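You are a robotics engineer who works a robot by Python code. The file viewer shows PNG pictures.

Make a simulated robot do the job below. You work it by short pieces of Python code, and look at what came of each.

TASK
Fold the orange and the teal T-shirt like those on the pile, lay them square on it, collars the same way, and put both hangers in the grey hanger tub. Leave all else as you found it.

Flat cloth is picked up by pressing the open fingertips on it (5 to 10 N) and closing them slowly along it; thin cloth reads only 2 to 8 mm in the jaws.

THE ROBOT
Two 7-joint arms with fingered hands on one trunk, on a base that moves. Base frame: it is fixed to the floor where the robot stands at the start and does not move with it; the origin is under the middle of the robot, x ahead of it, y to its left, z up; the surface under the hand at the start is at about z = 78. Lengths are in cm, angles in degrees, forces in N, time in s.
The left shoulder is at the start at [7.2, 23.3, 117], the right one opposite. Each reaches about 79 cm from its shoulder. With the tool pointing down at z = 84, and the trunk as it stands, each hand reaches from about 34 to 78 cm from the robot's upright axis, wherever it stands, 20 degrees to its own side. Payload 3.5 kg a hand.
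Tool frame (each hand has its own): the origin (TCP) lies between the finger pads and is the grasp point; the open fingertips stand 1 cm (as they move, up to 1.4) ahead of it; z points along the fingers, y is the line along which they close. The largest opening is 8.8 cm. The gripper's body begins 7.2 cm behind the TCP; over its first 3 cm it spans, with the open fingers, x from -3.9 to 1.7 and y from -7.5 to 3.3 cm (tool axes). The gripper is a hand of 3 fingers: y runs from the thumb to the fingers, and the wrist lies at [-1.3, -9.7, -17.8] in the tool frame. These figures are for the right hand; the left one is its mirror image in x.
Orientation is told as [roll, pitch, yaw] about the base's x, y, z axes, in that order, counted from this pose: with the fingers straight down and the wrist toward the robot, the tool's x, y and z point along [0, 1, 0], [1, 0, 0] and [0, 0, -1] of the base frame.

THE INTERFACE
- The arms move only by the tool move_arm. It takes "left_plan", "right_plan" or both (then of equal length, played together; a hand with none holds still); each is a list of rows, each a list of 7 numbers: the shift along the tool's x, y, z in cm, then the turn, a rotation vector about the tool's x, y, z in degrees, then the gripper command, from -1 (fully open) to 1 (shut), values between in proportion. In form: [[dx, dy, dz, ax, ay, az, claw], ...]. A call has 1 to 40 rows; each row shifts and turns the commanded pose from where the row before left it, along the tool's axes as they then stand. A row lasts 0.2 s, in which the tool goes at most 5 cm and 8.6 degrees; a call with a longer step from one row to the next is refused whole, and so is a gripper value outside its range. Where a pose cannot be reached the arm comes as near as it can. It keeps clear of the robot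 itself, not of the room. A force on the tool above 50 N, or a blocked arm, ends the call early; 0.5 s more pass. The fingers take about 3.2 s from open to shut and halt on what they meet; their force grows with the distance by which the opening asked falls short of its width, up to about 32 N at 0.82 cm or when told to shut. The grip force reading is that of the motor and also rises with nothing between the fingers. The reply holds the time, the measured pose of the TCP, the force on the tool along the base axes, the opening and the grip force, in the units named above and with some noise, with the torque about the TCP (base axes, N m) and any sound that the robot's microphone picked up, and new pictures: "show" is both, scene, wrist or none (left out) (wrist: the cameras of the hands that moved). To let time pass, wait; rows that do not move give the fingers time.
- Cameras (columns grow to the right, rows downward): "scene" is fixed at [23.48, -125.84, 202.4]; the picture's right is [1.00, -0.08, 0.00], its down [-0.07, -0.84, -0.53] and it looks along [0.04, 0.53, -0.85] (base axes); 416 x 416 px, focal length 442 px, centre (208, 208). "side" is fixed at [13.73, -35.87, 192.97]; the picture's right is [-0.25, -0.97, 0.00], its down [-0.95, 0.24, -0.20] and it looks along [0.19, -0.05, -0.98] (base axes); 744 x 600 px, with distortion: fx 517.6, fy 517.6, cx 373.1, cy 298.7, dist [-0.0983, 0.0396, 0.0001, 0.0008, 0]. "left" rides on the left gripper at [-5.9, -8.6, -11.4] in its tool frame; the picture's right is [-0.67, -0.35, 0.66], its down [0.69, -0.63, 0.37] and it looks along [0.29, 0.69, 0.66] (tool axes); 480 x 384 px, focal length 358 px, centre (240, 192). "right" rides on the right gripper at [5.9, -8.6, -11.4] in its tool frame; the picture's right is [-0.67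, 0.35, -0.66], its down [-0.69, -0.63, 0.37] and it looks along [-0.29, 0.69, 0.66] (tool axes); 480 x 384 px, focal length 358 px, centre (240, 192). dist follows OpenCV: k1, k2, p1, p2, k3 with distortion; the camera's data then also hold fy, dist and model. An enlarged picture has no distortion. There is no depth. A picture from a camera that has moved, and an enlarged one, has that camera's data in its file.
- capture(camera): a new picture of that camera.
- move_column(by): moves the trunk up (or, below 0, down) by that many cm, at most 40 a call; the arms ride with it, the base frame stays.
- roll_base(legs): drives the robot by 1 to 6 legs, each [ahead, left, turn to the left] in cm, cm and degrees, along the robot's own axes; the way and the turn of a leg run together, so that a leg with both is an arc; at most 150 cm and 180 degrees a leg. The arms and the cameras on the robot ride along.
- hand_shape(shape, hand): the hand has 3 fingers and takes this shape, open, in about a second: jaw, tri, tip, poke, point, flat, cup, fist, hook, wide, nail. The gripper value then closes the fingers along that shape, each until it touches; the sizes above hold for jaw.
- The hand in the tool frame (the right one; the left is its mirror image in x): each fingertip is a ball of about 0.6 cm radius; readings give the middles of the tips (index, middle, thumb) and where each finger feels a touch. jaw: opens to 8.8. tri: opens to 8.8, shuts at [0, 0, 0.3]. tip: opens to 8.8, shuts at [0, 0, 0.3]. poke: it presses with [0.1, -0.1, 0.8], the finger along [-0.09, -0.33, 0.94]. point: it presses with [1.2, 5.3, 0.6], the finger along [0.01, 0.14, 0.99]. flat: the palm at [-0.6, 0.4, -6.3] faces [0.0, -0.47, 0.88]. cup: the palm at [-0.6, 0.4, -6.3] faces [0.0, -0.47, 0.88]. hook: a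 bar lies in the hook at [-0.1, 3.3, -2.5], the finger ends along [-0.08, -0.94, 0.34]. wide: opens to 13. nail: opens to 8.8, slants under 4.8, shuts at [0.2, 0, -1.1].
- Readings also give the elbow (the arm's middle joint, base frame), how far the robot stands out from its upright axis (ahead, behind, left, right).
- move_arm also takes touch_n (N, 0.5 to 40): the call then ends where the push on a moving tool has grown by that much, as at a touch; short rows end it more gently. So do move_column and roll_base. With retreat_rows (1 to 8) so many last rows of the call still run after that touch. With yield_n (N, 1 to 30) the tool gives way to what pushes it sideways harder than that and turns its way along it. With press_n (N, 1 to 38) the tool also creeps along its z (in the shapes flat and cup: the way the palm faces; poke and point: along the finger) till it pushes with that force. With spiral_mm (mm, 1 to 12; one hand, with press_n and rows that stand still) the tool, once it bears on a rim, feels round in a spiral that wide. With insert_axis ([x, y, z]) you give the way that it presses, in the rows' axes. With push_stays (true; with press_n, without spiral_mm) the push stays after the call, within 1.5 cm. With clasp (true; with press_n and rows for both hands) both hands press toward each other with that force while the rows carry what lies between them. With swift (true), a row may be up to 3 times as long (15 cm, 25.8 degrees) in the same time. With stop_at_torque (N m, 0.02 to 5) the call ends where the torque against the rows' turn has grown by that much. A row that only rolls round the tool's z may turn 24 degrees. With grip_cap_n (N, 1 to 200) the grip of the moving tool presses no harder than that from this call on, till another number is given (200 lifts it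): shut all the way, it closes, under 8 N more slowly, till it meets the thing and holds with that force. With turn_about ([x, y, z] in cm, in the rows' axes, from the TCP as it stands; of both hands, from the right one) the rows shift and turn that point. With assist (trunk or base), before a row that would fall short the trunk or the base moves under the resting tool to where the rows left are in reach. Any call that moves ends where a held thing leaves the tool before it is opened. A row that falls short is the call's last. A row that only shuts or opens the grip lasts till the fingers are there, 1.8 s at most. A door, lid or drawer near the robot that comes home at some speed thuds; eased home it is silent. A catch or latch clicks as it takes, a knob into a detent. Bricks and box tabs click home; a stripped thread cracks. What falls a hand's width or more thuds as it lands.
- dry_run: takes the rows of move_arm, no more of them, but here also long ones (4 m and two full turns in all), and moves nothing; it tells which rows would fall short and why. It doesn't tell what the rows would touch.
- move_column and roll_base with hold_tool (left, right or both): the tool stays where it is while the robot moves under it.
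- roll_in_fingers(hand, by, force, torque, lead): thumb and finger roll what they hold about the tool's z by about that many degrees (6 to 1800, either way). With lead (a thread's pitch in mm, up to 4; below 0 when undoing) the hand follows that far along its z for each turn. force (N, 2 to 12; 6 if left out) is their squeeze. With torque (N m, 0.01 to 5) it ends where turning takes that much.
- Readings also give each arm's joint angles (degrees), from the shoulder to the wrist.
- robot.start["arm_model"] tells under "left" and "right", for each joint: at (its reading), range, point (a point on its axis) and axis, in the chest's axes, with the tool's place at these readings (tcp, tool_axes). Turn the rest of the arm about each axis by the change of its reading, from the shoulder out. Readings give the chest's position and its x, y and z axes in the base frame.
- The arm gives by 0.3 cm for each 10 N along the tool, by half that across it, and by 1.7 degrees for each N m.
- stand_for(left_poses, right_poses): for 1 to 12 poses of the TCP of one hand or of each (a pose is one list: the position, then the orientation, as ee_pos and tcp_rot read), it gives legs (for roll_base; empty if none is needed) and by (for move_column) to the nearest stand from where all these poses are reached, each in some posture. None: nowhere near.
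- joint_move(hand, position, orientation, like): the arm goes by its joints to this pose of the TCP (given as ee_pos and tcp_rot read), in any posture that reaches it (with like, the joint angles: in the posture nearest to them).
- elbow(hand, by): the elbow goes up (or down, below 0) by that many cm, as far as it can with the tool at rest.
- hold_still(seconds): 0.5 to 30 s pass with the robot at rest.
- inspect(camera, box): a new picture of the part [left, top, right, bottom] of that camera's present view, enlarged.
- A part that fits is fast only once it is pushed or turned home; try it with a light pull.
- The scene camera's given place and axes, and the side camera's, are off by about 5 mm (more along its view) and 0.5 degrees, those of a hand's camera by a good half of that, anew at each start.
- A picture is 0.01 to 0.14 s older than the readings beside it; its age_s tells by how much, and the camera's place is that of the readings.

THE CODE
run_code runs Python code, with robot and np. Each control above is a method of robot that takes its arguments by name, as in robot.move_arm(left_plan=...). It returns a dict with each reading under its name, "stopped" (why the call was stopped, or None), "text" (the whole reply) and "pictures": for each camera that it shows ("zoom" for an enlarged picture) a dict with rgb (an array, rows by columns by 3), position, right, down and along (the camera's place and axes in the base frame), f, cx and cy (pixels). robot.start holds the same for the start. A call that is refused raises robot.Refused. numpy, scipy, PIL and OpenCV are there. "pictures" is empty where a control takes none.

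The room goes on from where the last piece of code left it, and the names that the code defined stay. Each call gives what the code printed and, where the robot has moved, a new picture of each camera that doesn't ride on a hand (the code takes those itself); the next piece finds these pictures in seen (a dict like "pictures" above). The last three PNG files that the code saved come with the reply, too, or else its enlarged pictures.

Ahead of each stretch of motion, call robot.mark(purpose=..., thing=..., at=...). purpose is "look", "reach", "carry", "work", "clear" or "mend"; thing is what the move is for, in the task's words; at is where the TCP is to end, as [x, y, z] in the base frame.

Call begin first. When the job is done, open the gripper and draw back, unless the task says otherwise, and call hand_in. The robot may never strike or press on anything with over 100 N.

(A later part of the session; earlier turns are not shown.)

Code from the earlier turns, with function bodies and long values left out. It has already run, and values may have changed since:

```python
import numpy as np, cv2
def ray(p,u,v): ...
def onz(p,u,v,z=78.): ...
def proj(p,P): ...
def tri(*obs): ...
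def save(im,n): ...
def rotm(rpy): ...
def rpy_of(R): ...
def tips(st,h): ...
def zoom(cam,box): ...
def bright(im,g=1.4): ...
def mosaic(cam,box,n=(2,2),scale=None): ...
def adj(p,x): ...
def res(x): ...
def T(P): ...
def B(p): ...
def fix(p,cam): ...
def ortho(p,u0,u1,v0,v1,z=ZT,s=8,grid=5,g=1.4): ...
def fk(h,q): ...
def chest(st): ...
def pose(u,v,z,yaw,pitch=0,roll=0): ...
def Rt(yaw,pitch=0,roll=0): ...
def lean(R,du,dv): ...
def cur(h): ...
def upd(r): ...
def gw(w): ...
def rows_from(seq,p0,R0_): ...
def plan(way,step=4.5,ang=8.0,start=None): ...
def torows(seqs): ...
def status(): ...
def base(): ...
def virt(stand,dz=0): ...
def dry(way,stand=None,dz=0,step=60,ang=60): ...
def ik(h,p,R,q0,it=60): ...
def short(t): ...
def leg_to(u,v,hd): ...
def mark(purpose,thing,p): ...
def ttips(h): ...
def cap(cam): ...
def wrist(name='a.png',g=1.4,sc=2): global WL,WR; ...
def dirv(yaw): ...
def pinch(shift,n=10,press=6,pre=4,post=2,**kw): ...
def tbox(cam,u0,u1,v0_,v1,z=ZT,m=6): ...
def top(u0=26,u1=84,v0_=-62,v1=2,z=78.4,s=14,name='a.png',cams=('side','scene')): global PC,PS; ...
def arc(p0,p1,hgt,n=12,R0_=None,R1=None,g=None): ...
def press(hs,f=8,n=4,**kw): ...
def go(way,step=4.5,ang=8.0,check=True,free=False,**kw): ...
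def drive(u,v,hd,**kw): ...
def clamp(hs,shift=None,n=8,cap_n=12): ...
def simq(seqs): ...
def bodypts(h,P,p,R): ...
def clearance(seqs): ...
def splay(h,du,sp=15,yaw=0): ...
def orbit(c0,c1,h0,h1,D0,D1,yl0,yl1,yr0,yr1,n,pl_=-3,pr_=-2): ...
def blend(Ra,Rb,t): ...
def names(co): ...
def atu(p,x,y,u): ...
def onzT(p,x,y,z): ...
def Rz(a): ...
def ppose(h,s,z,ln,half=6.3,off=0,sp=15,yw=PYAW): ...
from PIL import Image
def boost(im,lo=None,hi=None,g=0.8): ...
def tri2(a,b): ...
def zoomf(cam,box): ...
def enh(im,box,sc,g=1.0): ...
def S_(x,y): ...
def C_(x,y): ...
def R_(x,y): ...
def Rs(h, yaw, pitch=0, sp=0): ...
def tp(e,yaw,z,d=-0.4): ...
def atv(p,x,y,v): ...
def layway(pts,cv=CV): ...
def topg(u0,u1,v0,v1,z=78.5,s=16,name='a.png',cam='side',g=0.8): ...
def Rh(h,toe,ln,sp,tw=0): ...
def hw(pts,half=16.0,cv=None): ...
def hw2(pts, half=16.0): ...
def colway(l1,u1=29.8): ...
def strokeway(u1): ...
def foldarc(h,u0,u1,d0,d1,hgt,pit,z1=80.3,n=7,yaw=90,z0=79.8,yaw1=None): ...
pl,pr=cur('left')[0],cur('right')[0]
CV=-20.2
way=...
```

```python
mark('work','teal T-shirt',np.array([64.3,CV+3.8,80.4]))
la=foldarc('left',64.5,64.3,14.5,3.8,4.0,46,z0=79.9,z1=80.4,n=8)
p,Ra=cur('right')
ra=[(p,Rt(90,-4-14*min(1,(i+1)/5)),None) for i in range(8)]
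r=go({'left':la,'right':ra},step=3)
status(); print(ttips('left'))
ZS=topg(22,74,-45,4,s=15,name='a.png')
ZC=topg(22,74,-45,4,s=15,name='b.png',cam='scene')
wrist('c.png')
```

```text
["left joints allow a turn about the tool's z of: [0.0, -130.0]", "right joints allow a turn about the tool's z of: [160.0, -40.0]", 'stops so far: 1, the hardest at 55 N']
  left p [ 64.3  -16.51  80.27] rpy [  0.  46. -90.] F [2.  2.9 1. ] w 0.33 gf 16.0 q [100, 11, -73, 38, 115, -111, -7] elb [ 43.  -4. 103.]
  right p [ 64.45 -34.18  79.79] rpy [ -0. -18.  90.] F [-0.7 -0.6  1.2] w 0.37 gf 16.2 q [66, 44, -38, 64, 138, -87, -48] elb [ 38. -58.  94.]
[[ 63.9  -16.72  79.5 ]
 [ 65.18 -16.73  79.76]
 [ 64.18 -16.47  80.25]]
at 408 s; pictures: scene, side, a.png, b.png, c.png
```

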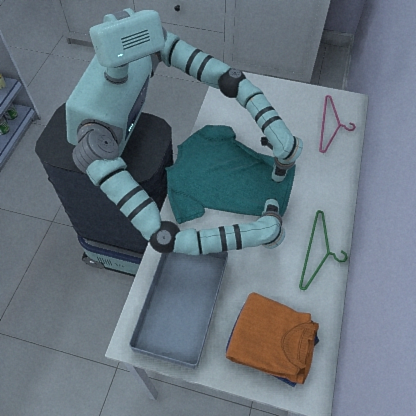

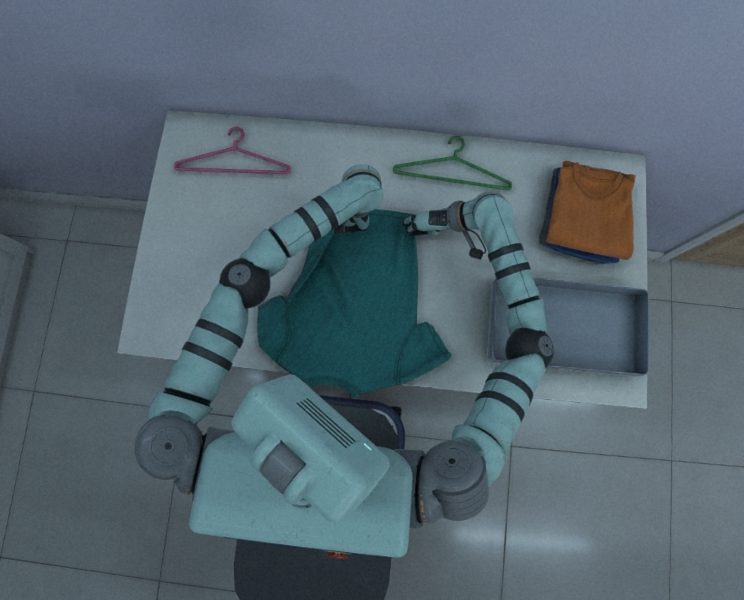

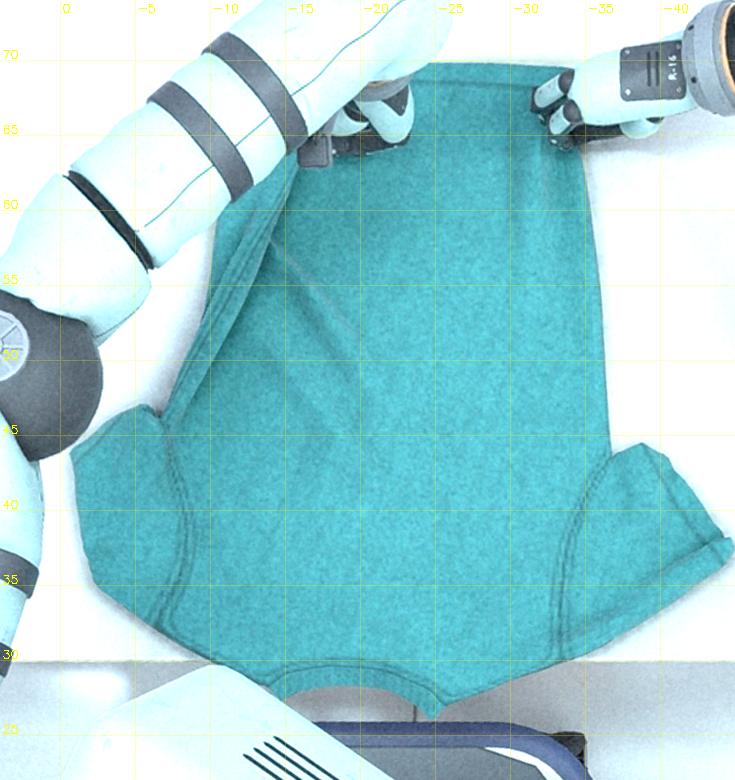

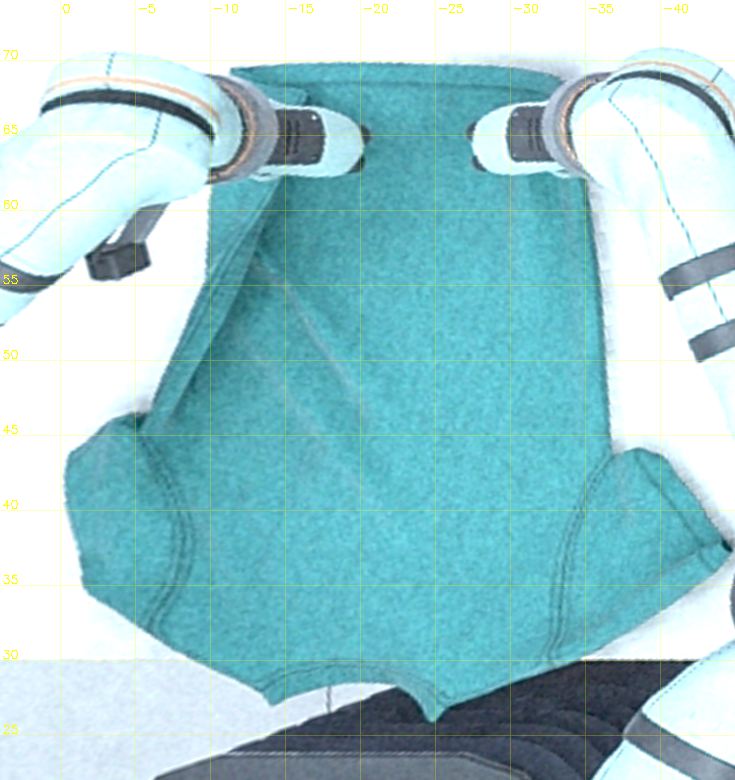

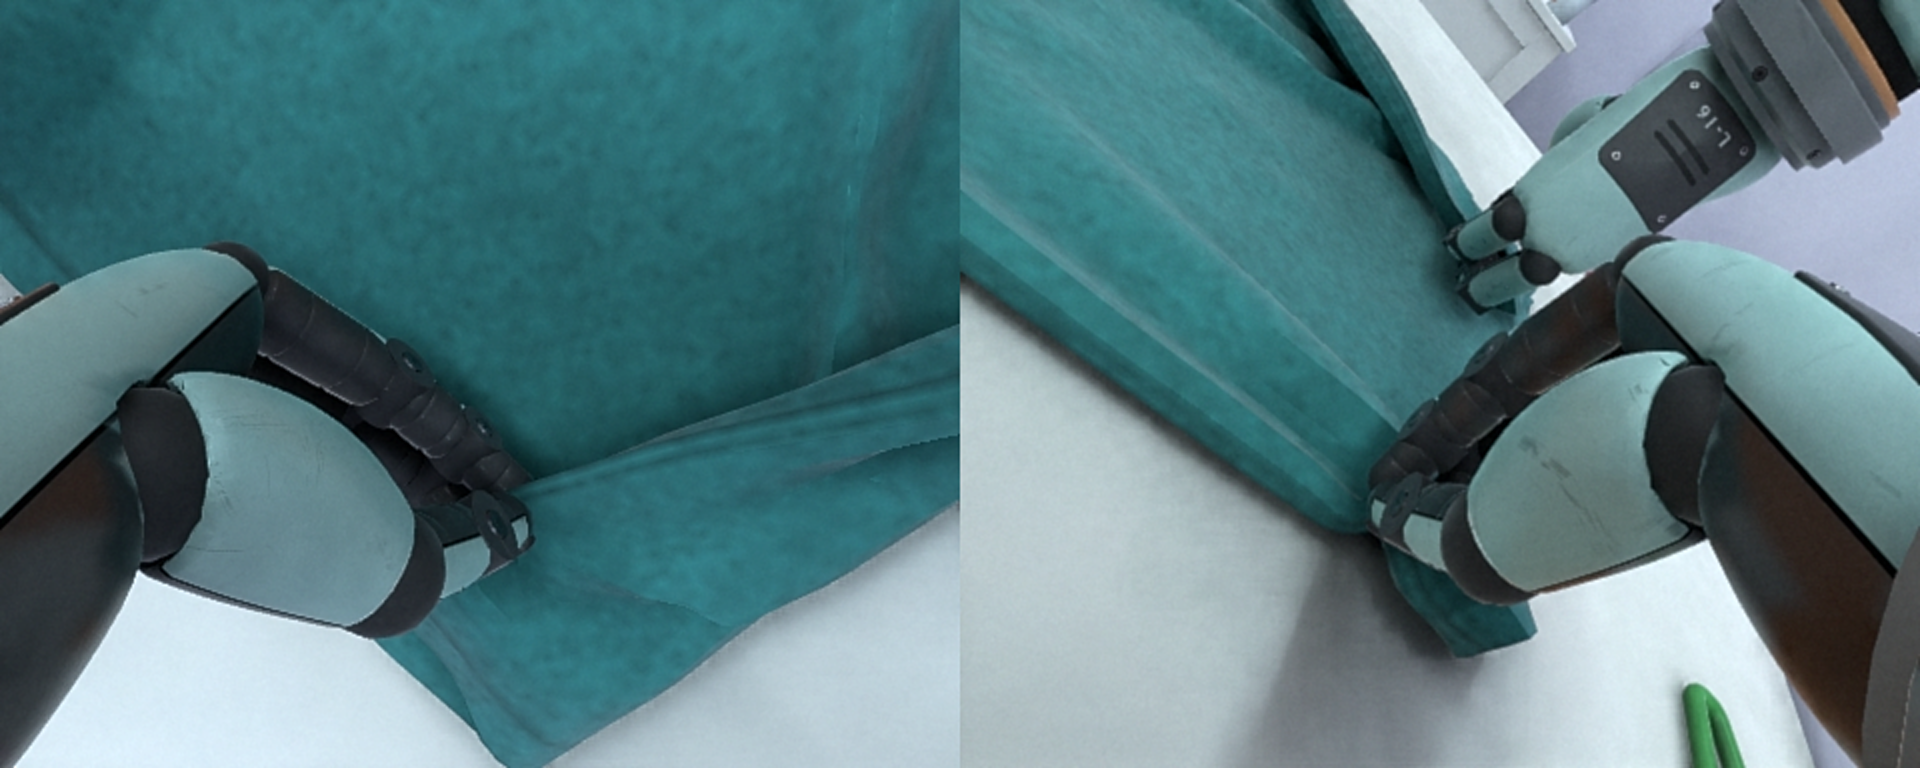

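```python
p,Ra=cur('left'); zb=Ra[:,2]
p1=p+[0,-0.7,0]
way={'left':[(p1,None,None,2),(p1+[0,0,0.35],None,gw(1.5),4),(p1-1.8*zb+[0,-0.4,0],None,gw(2.0),3),(p1+[-1,-1.5,5],Rt(-90,35),gw(2.6),3),(np.array([56,-8,89.]),Rt(-85,10),gw(3.0),4)]}
mark('clear','teal T-shirt',np.array([56,-8,89]))
print(clearance(plan(way,3)))
r=go(way,step=3,free=True)
status()
ZS=topg(22,74,-45,4,s=15,name='a.png')
ZC=topg(22,74,-45,4,s=15,name='b.png',cam='scene')
```

```text
arm gap min 4.2 at row 9/17; lowest link z 82.3; ik err 0.02 0.01 end q [ 81.  56. -51.  99. 124. -93.   0.] [ 66.  44. -38.  63. 138. -87. -49.]
4.204039486360504
   ["left joints allow a turn about the tool's z of: [50.0, -170.0]", 'stops so far: 1, the hardest at 55 N']
  left p [55.95 -8.   89.05] rpy [ -0.  10. -85.] F [ 0.4  0.8 -0.1] w 2.92 gf 0.0 q [82, 57, -52, 99, 125, -92, 0] elb [ 39.  21. 103.]
  right p [ 64.47 -34.12  79.79] rpy [ -0. -18.  90.] F [-0.8 -0.3  1.7] w 0.37 gf 16.2 q [66, 44, -38, 64, 138, -87, -48] elb [ 38. -58.  94.]
at 413 s; pictures: scene, side, a.png, b.png
```

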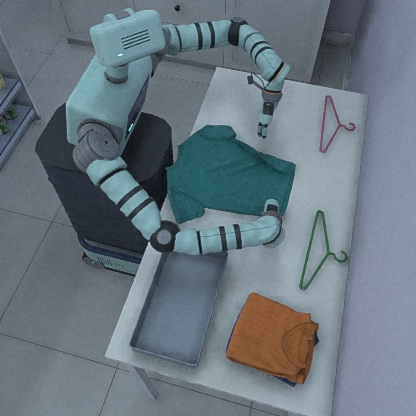

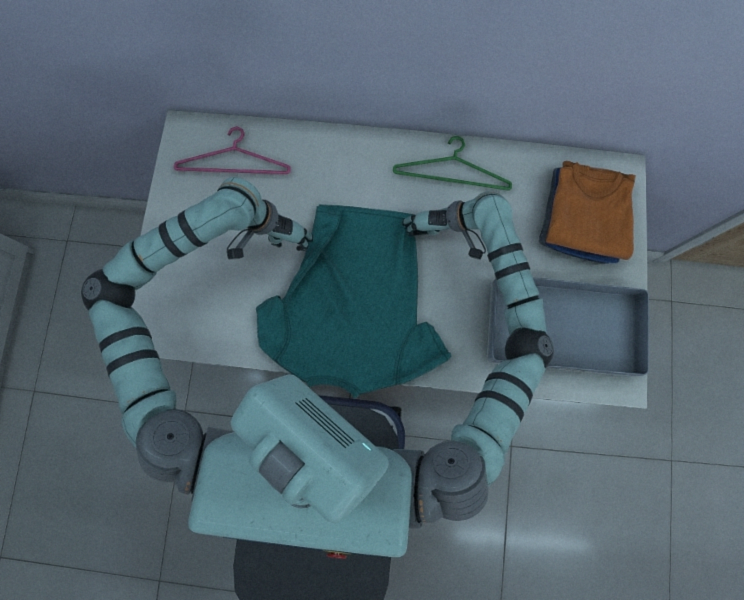

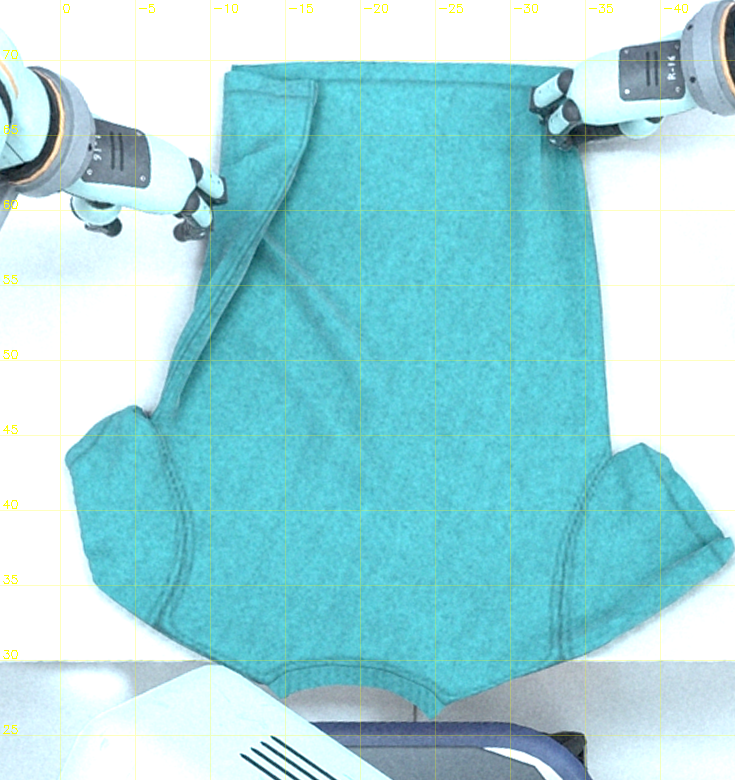

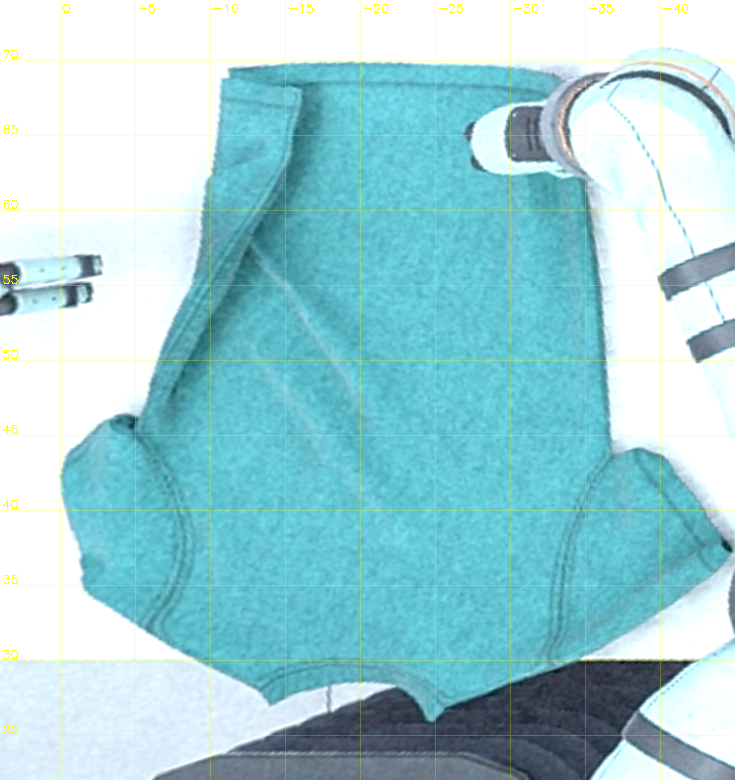

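```python
mark('work','teal T-shirt',np.array([64.3,-22.7,80.4]))
CV=-19.95
ra=foldarc('right',64.5,64.3,14.2,2.8,4.0,46,z0=79.9,z1=80.4,n=8)
ra[0]=(ra[0][0],Rt(90,-11),None); ra[1]=(ra[1][0],Rt(90,-3),None);ra[2]=(ra[2][0],Rt(90,5),None);ra[3]=(ra[3][0],Rt(90,13),None);ra[4]=(ra[4][0],Rt(90,21),None);ra[5]=(ra[5][0],Rt(90,29),None);ra[6]=(ra[6][0],Rt(90,37),None)
ra[7]=(ra[7][0],Rt(90,45),None)
p=cur('left')[0]
la=[(p+(np.array([48,0,88.])-p)*(i+1)/8,Rt(-85,10-14*(i+1)/8),None) for i in range(8)]
print(clearance(plan({'left':la,'right':ra},3)))
r=go({'left':la,'right':ra},step=3,ang=8.5)
status(); print(ttips('right'))
ZS=topg(22,74,-45,4,s=15,name='a.png')
wrist('c.png')
```

```text
arm gap min 16.2 at row 8/8; lowest link z 82.5; ik err 0.00 0.01 end q [ 55.  79. -34. 118. 132. -74. -19.] [ 101.   11.  -75.   36.  117. -109.   -9.]
16.22860589172012
   ["left joints allow a turn about the tool's z of: [50.0, -120.0]", "right joints allow a turn about the tool's z of: [120.0, 0.0]", 'stops so far: 1, the hardest at 55 N']
  left p [47.99  0.09 87.98] rpy [  0.  -4. -85.] F [0.3 1.1 1.9] w 2.92 gf 0.0 q [54, 80, -33, 119, 133, -74, -19] elb [ 27.  31. 103.]
  right p [ 64.24 -22.68  80.44] rpy [ 0. 45. 90.] F [ 0.7  3.6 -1. ] w 0.33 gf 15.8 q [100, 11, -74, 38, 116, -110, -7] elb [ 43. -36. 103.]
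[[ 63.89 -22.49  80.03]
 [ 65.28 -22.52  79.88]
 [ 64.21 -22.77  80.55]]
at 416 s; pictures: scene, side, a.png, c.png
```

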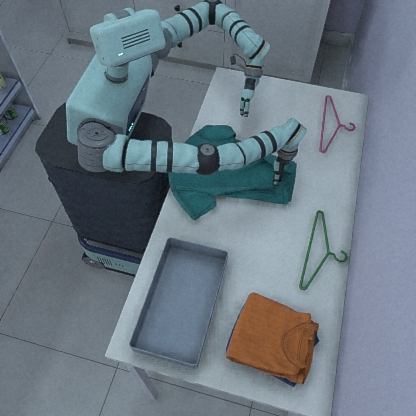

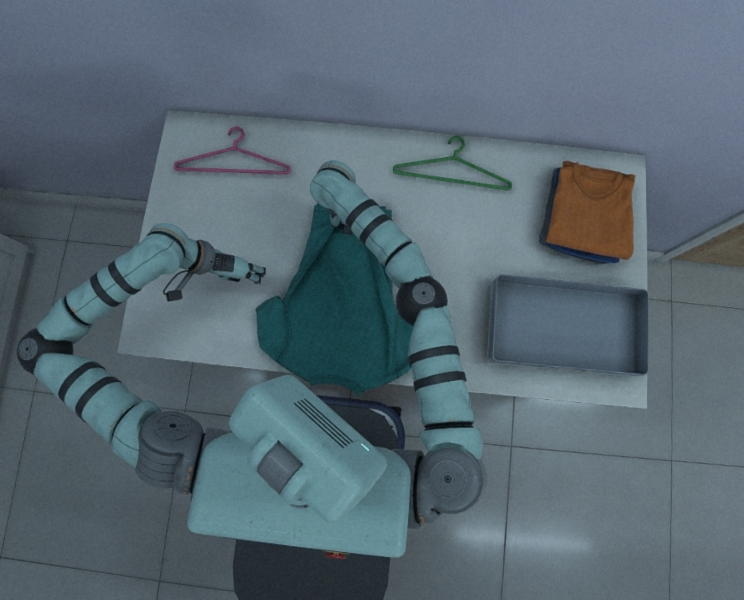

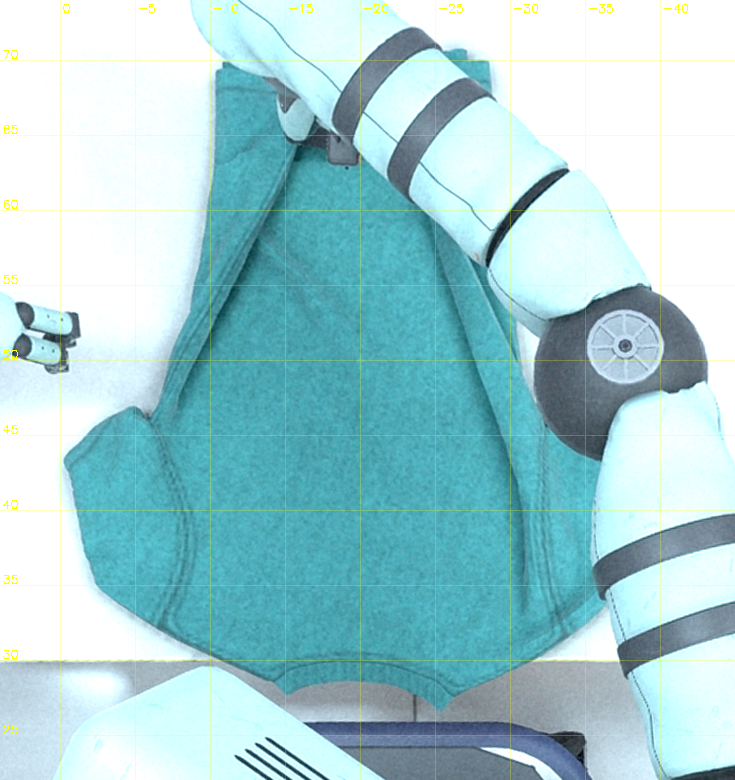

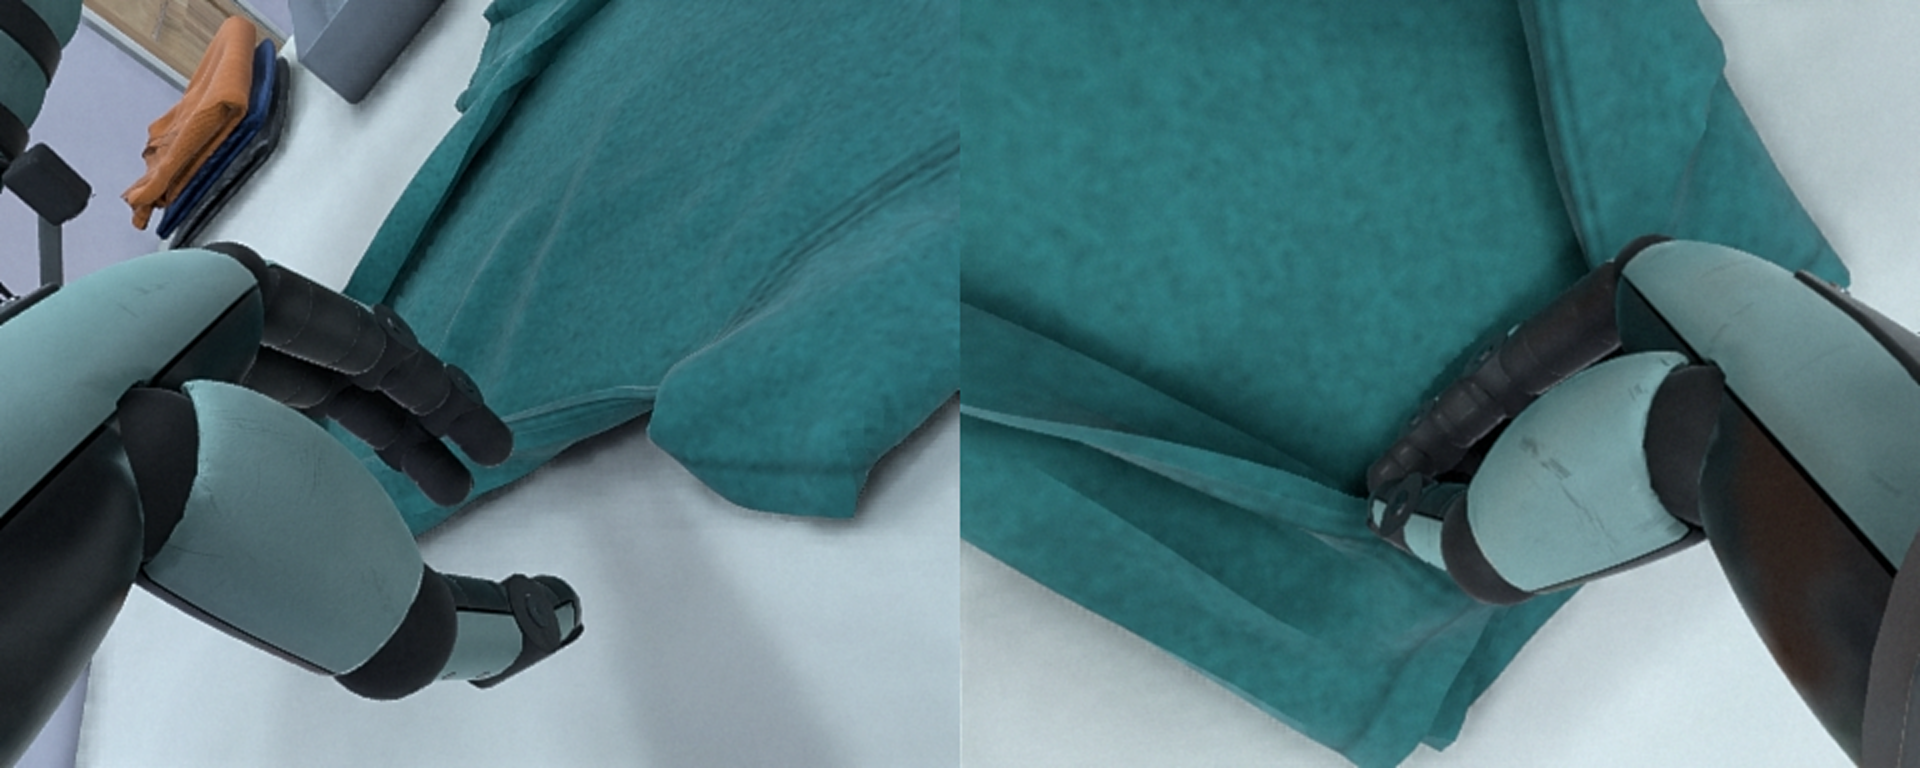

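```python
p,Ra=cur('right'); zb=Ra[:,2]
p1=p+[0,0.4,0]
way={'right':[(p1,None,None,1),(p1+[0,0,0.35],None,gw(1.5),4),(p1-1.8*zb+[0,0.4,0],None,gw(2.0),3),(p1+[-1,1.5,5],Rt(90,35),gw(2.6),3),(np.array([56,-34,89.]),Rt(85,10),gw(3.0),4),(np.array([49,-42,88.5]),Rt(75,-4),gw(3.0),3)]}
mark('clear','teal T-shirt',np.array([49,-42,88.5]))
r=go(way,step=3.5,free=True)
status()
ZS=topg(22,74,-48,4,s=15,name='a.png')
ZC=topg(22,74,-48,4,s=15,name='b.png',cam='scene')
wrist('c.png')
```

```text
["right joints allow a turn about the tool's z of: [120.0, -60.0]", 'stops so far: 1, the hardest at 55 N']
  left p [47.98  0.   88.  ] rpy [  0.  -4. -85.] F [-0.6  1.   0.9] w 2.92 gf 0.0 q [54, 80, -34, 119, 133, -74, -20] elb [ 27.  31. 103.]
  right p [ 48.94 -42.16  88.49] rpy [ 0. -4. 75.] F [-0.1  2.1  1. ] w 2.92 gf 0.0 q [53, 87, -35, 119, 131, -66, -18] elb [ 25. -72. 105.]
at 421 s; pictures: scene, side, a.png, b.png, c.png
```

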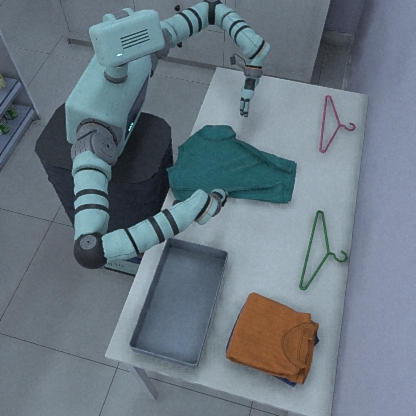

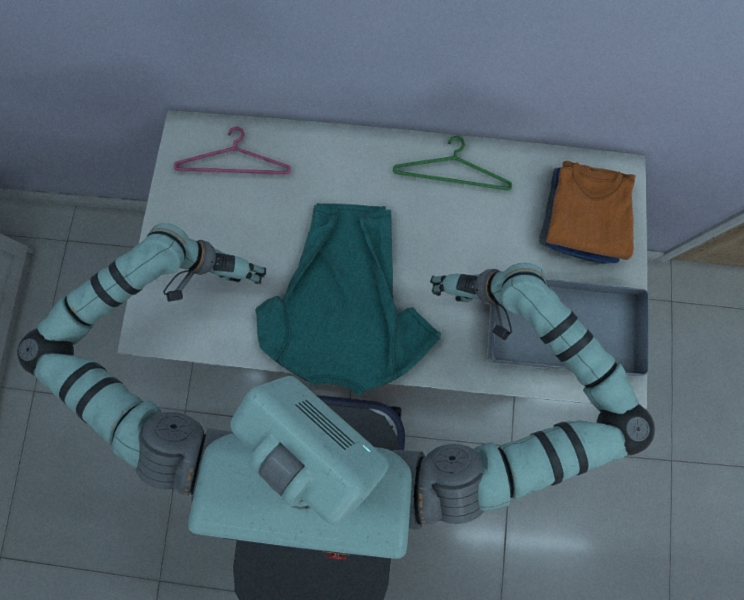

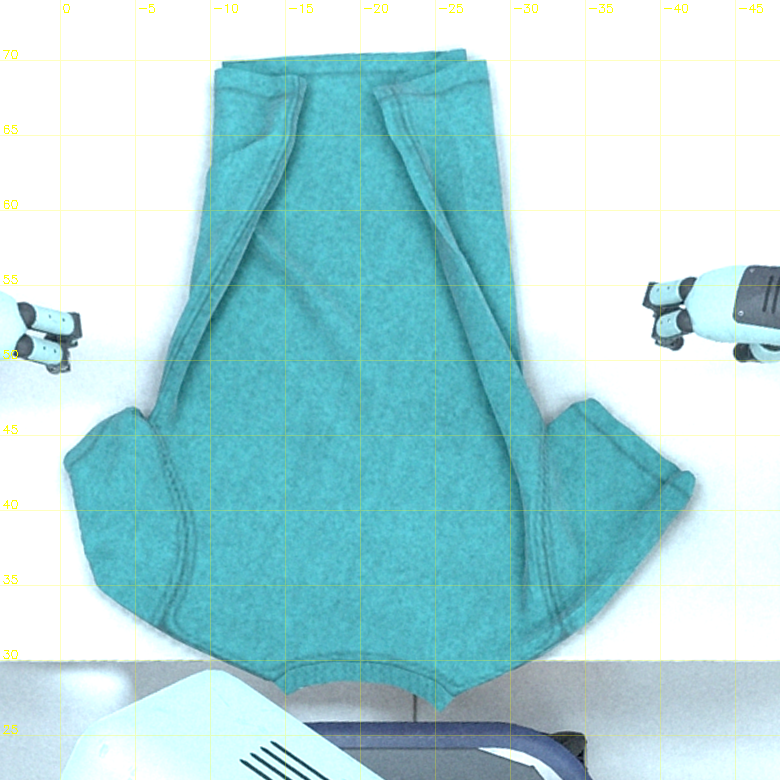

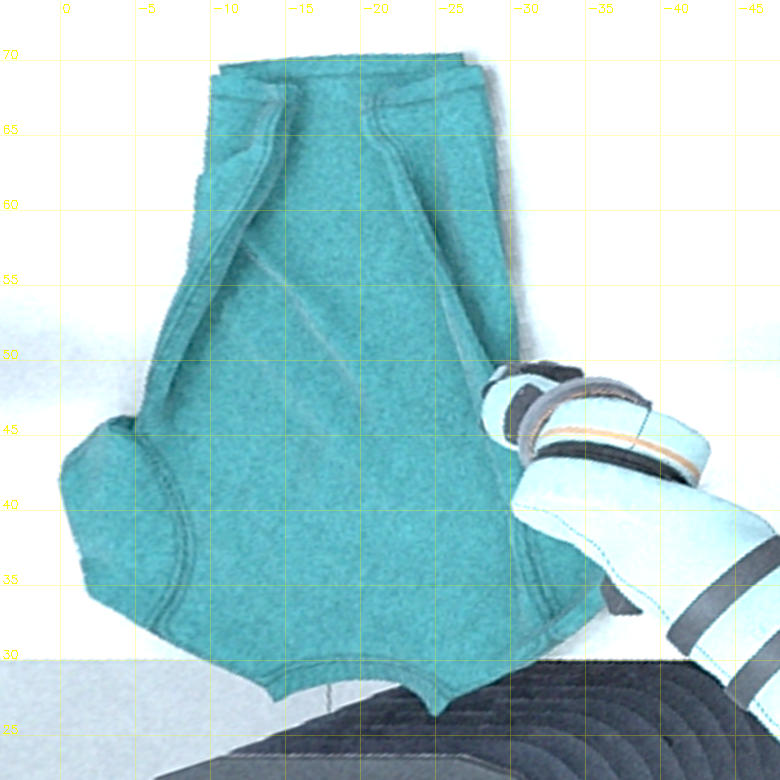

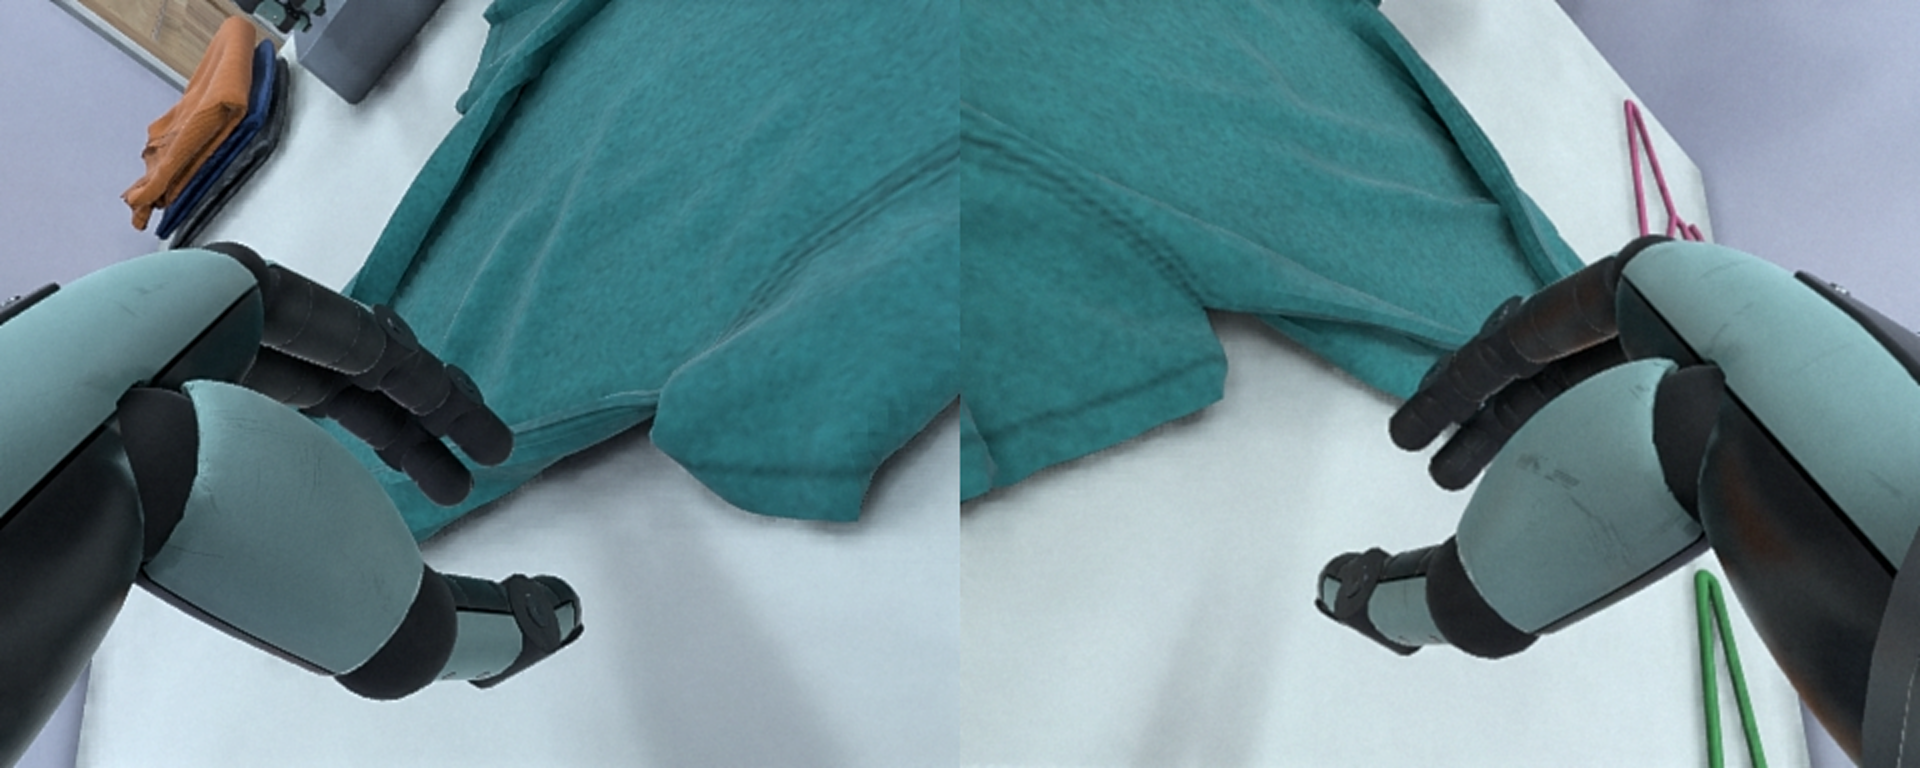

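```python
def arc2(p0,p1,hgt,ya,yb,pit,n=9):
    out=[]
    for i in range(1,n+1):
        t=i/n; a=np.pi*t; s=(1-np.cos(a))/2
        out.append((np.array(p0)+(np.array(p1)-np.array(p0))*s+np.array([0,0,hgt*np.sin(a)]),Rt(ya+(yb-ya)*t,-4+(pit+4)*t),None))
    return out
for bu in (3.4,-2,-6):
    wl={'left':[(np.array([40.8,-2.3,79.6]),Rt(-76,-4),None)]+arc2([40.8,-2.3,79.6],[38,-19.5,80.6],6,-76,-100,45)}
    wr={'right':[(np.array([41.4,-39.7,79.6]),Rt(49,-4),None)]+arc2([41.4,-39.7,79.6],[38.3,-17.3,81.5],7.5,49,112,42)}
    print(bu,short(dry(wl,stand=(bu,-19.8,0),step=10,ang=20))[:200],'|',short(dry(wr,stand=(bu,-19.8,0),step=10,ang=20))[:200])
```

```text
3.4 every row is in reach | every row is in reach
-2 every row is in reach | every row is in reach
-6 every row is in reach | every row is in reach
at 421 s; pictures: scene, side
```

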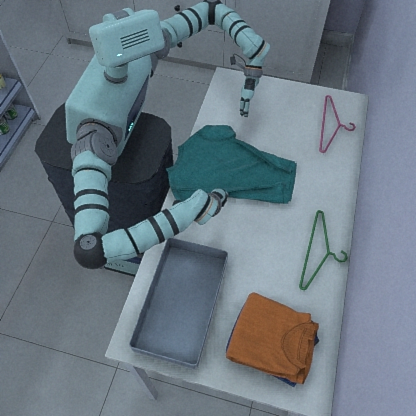

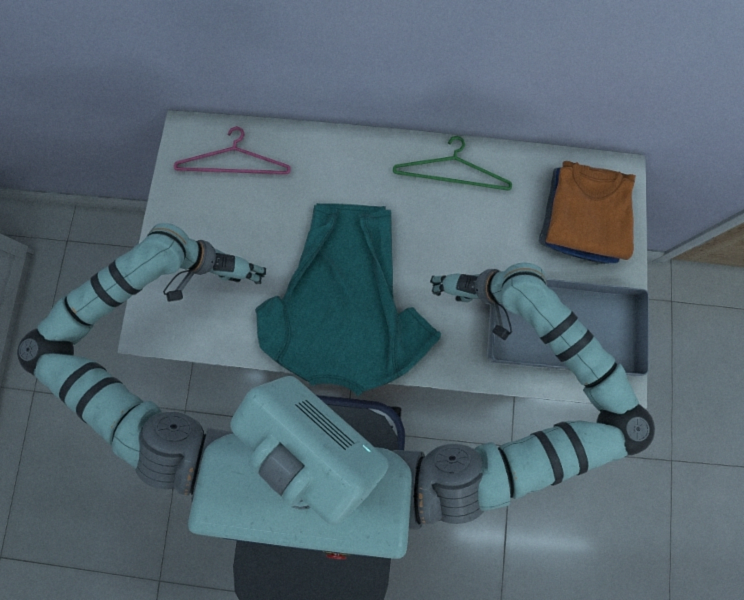

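```python
status()
topg(22,76,-48,8,name='a.png')
```

```text
left p [47.98  0.   88.  ] rpy [  0.  -4. -85.] F [-0.6  1.   0.9] w 2.92 gf 0.0 q [54, 80, -34, 119, 133, -74, -20] elb [ 27.  31. 103.]
  right p [ 48.94 -42.16  88.49] rpy [ 0. -4. 75.] F [-0.1  2.1  1. ] w 2.92 gf 0.0 q [53, 87, -35, 119, 131, -66, -18] elb [ 25. -72. 105.]
at 421 s; pictures: a.png
```

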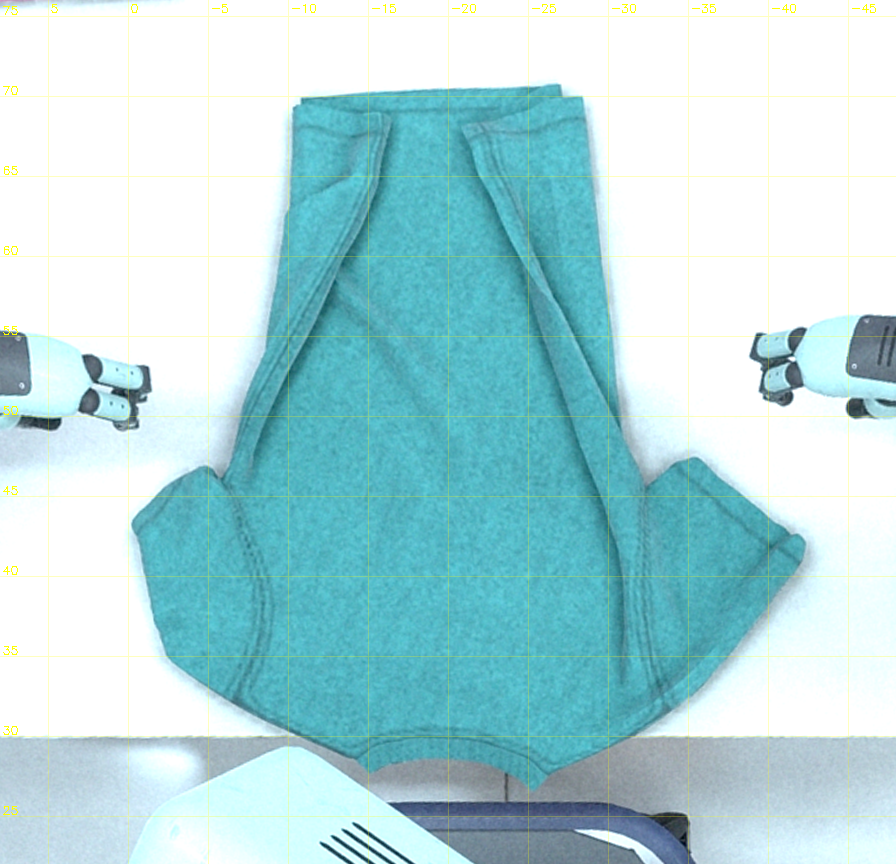

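```python
s=robot.capture(camera='side')['pictures']['side']; Image.fromarray(s['rgb']).resize((1116,900)).save('a.png')
s=robot.capture(camera='scene')['pictures']['scene']; Image.fromarray(s['rgb']).resize((832,832)).save('b.png')
wrist('c.png')
```

```text
at 421 s; pictures: a.png, b.png, c.png
```

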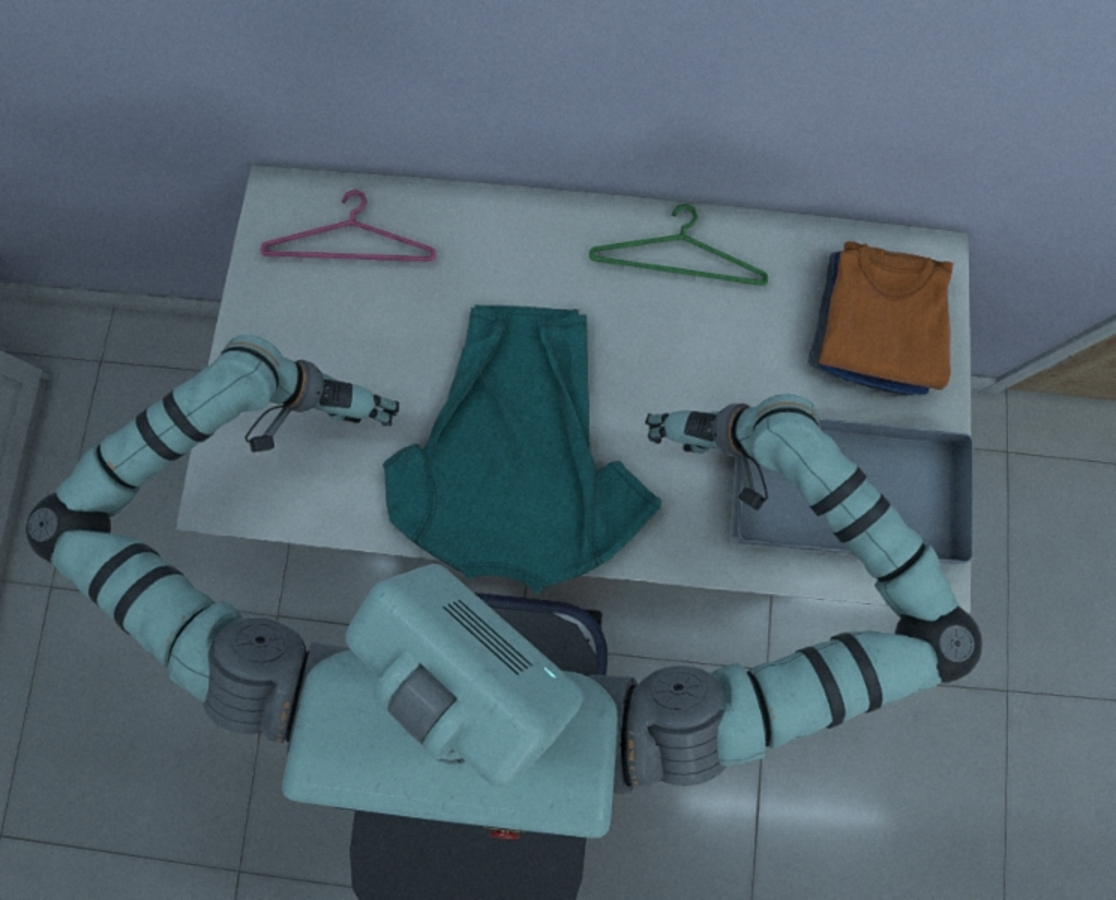

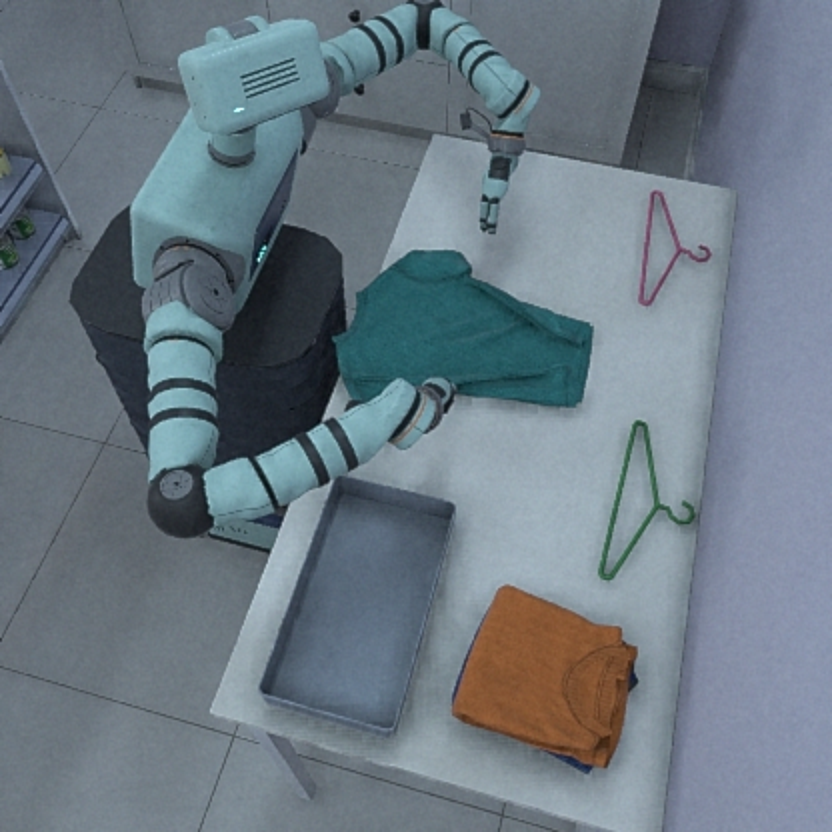

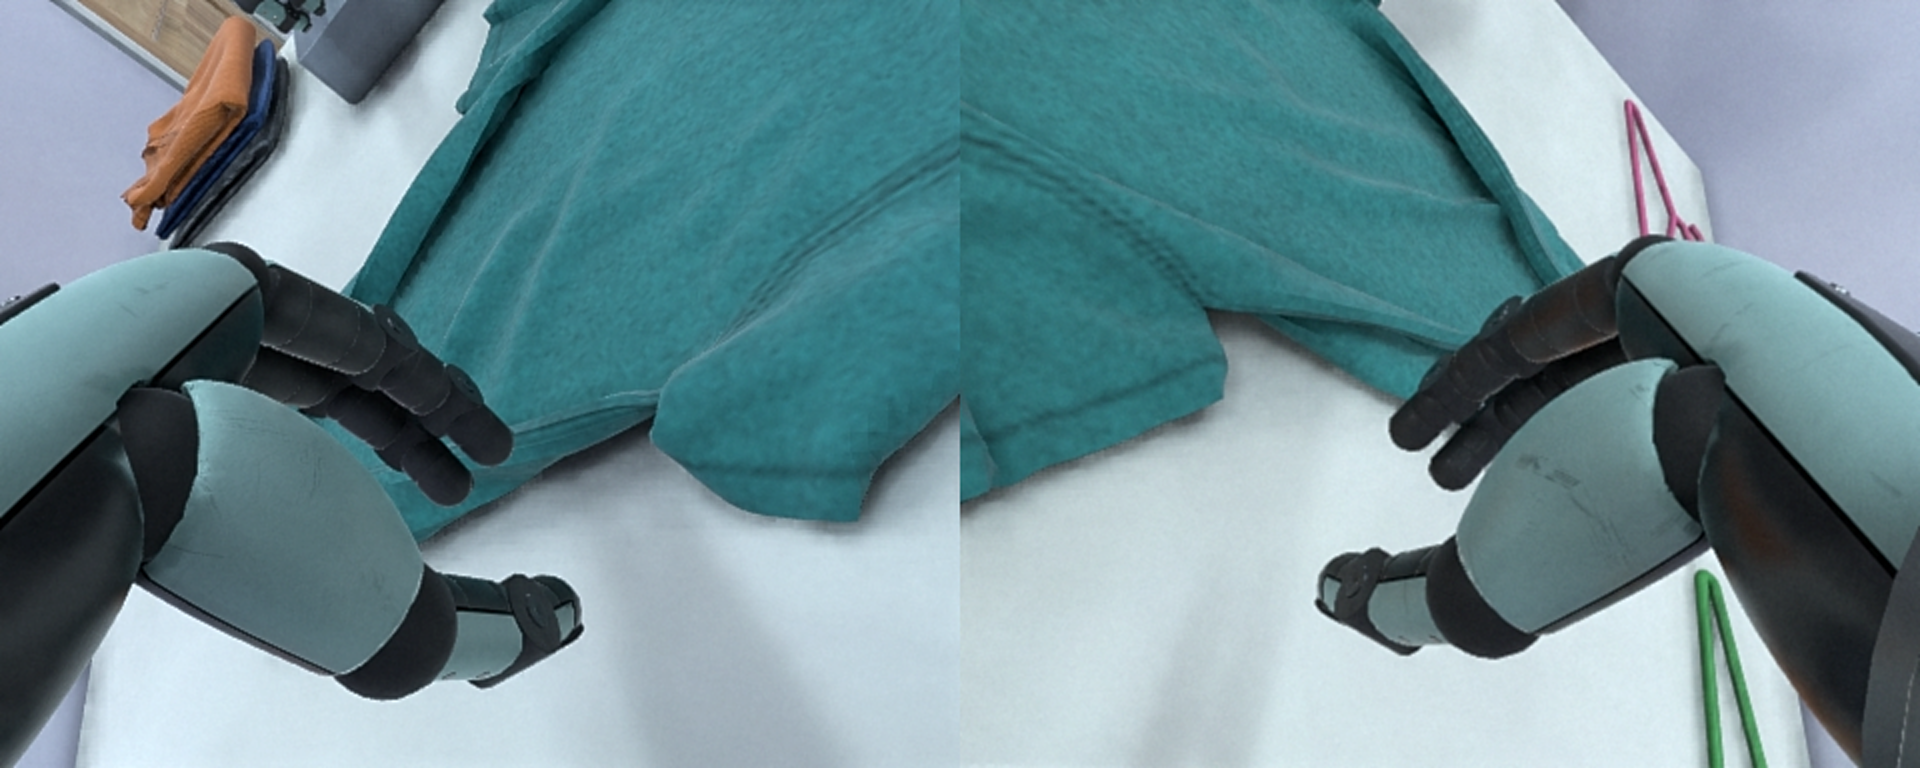

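```python
eL,yL=(40.5,-0.9),-76; eR,yR=(40.3,-40.8),49
pL=tp(eL,yL,79.35,0.3); pR=tp(eR,yR,79.35,0.3)
way={'left':[(pL+[1.2,0,3.5],Rt(yL,-4),gw(3.0)),(pL+[0,0,0.6],Rt(yL,-4),gw(3.0),2)],
     'right':[(pR+[1.2,0,3.5],Rt(yR,-4),gw(3.0)),(pR+[0,0,0.6],Rt(yR,-4),gw(3.0),2)]}
clearance(plan(way))
mark('reach','sleeves of the teal T-shirt',pL)
go(way); status(); print(ttips('left'),ttips('right'))
wrist('a.png'); topg(26,54,-48,6,name='b.png')
```

```text
arm gap min 32.6 at row 4/6; lowest link z 80.3; ik err 0.00 0.36 end q [ 36.  83. -35. 135. 104. -52. -10.] [ 10.  52.  -0. 142.  89. -89.  23.]
   ["left joints allow a turn about the tool's z of: [220.0, -20.0]", "right joints allow a turn about the tool's z of: [0.0, -240.0]", 'stops so far: 1, the hardest at 55 N']
  left p [40.59 -1.25 79.98] rpy [  0.  -4. -76.] F [-0.1  0.3  2.2] w 2.92 gf 0.0 q [35, 84, -34, 136, 104, -52, -10] elb [ 22.  33. 101.]
  right p [ 40.52 -40.52  79.93] rpy [-0. -4. 49.] F [0.3 1.5 0.4] w 2.92 gf 0.0 q [17, 83, -19, 144, 74, -54, 32] elb [ 18. -73. 100.]
[[40.6  -3.39 79.89]
 [42.02 -3.07 79.81]
 [40.08  0.77 79.51]] [[ 41.52 -38.56  79.8 ]
 [ 42.62 -39.56  79.76]
 [ 39.18 -42.09  79.43]]
at 423 s; pictures: scene, side, a.png, b.png
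```

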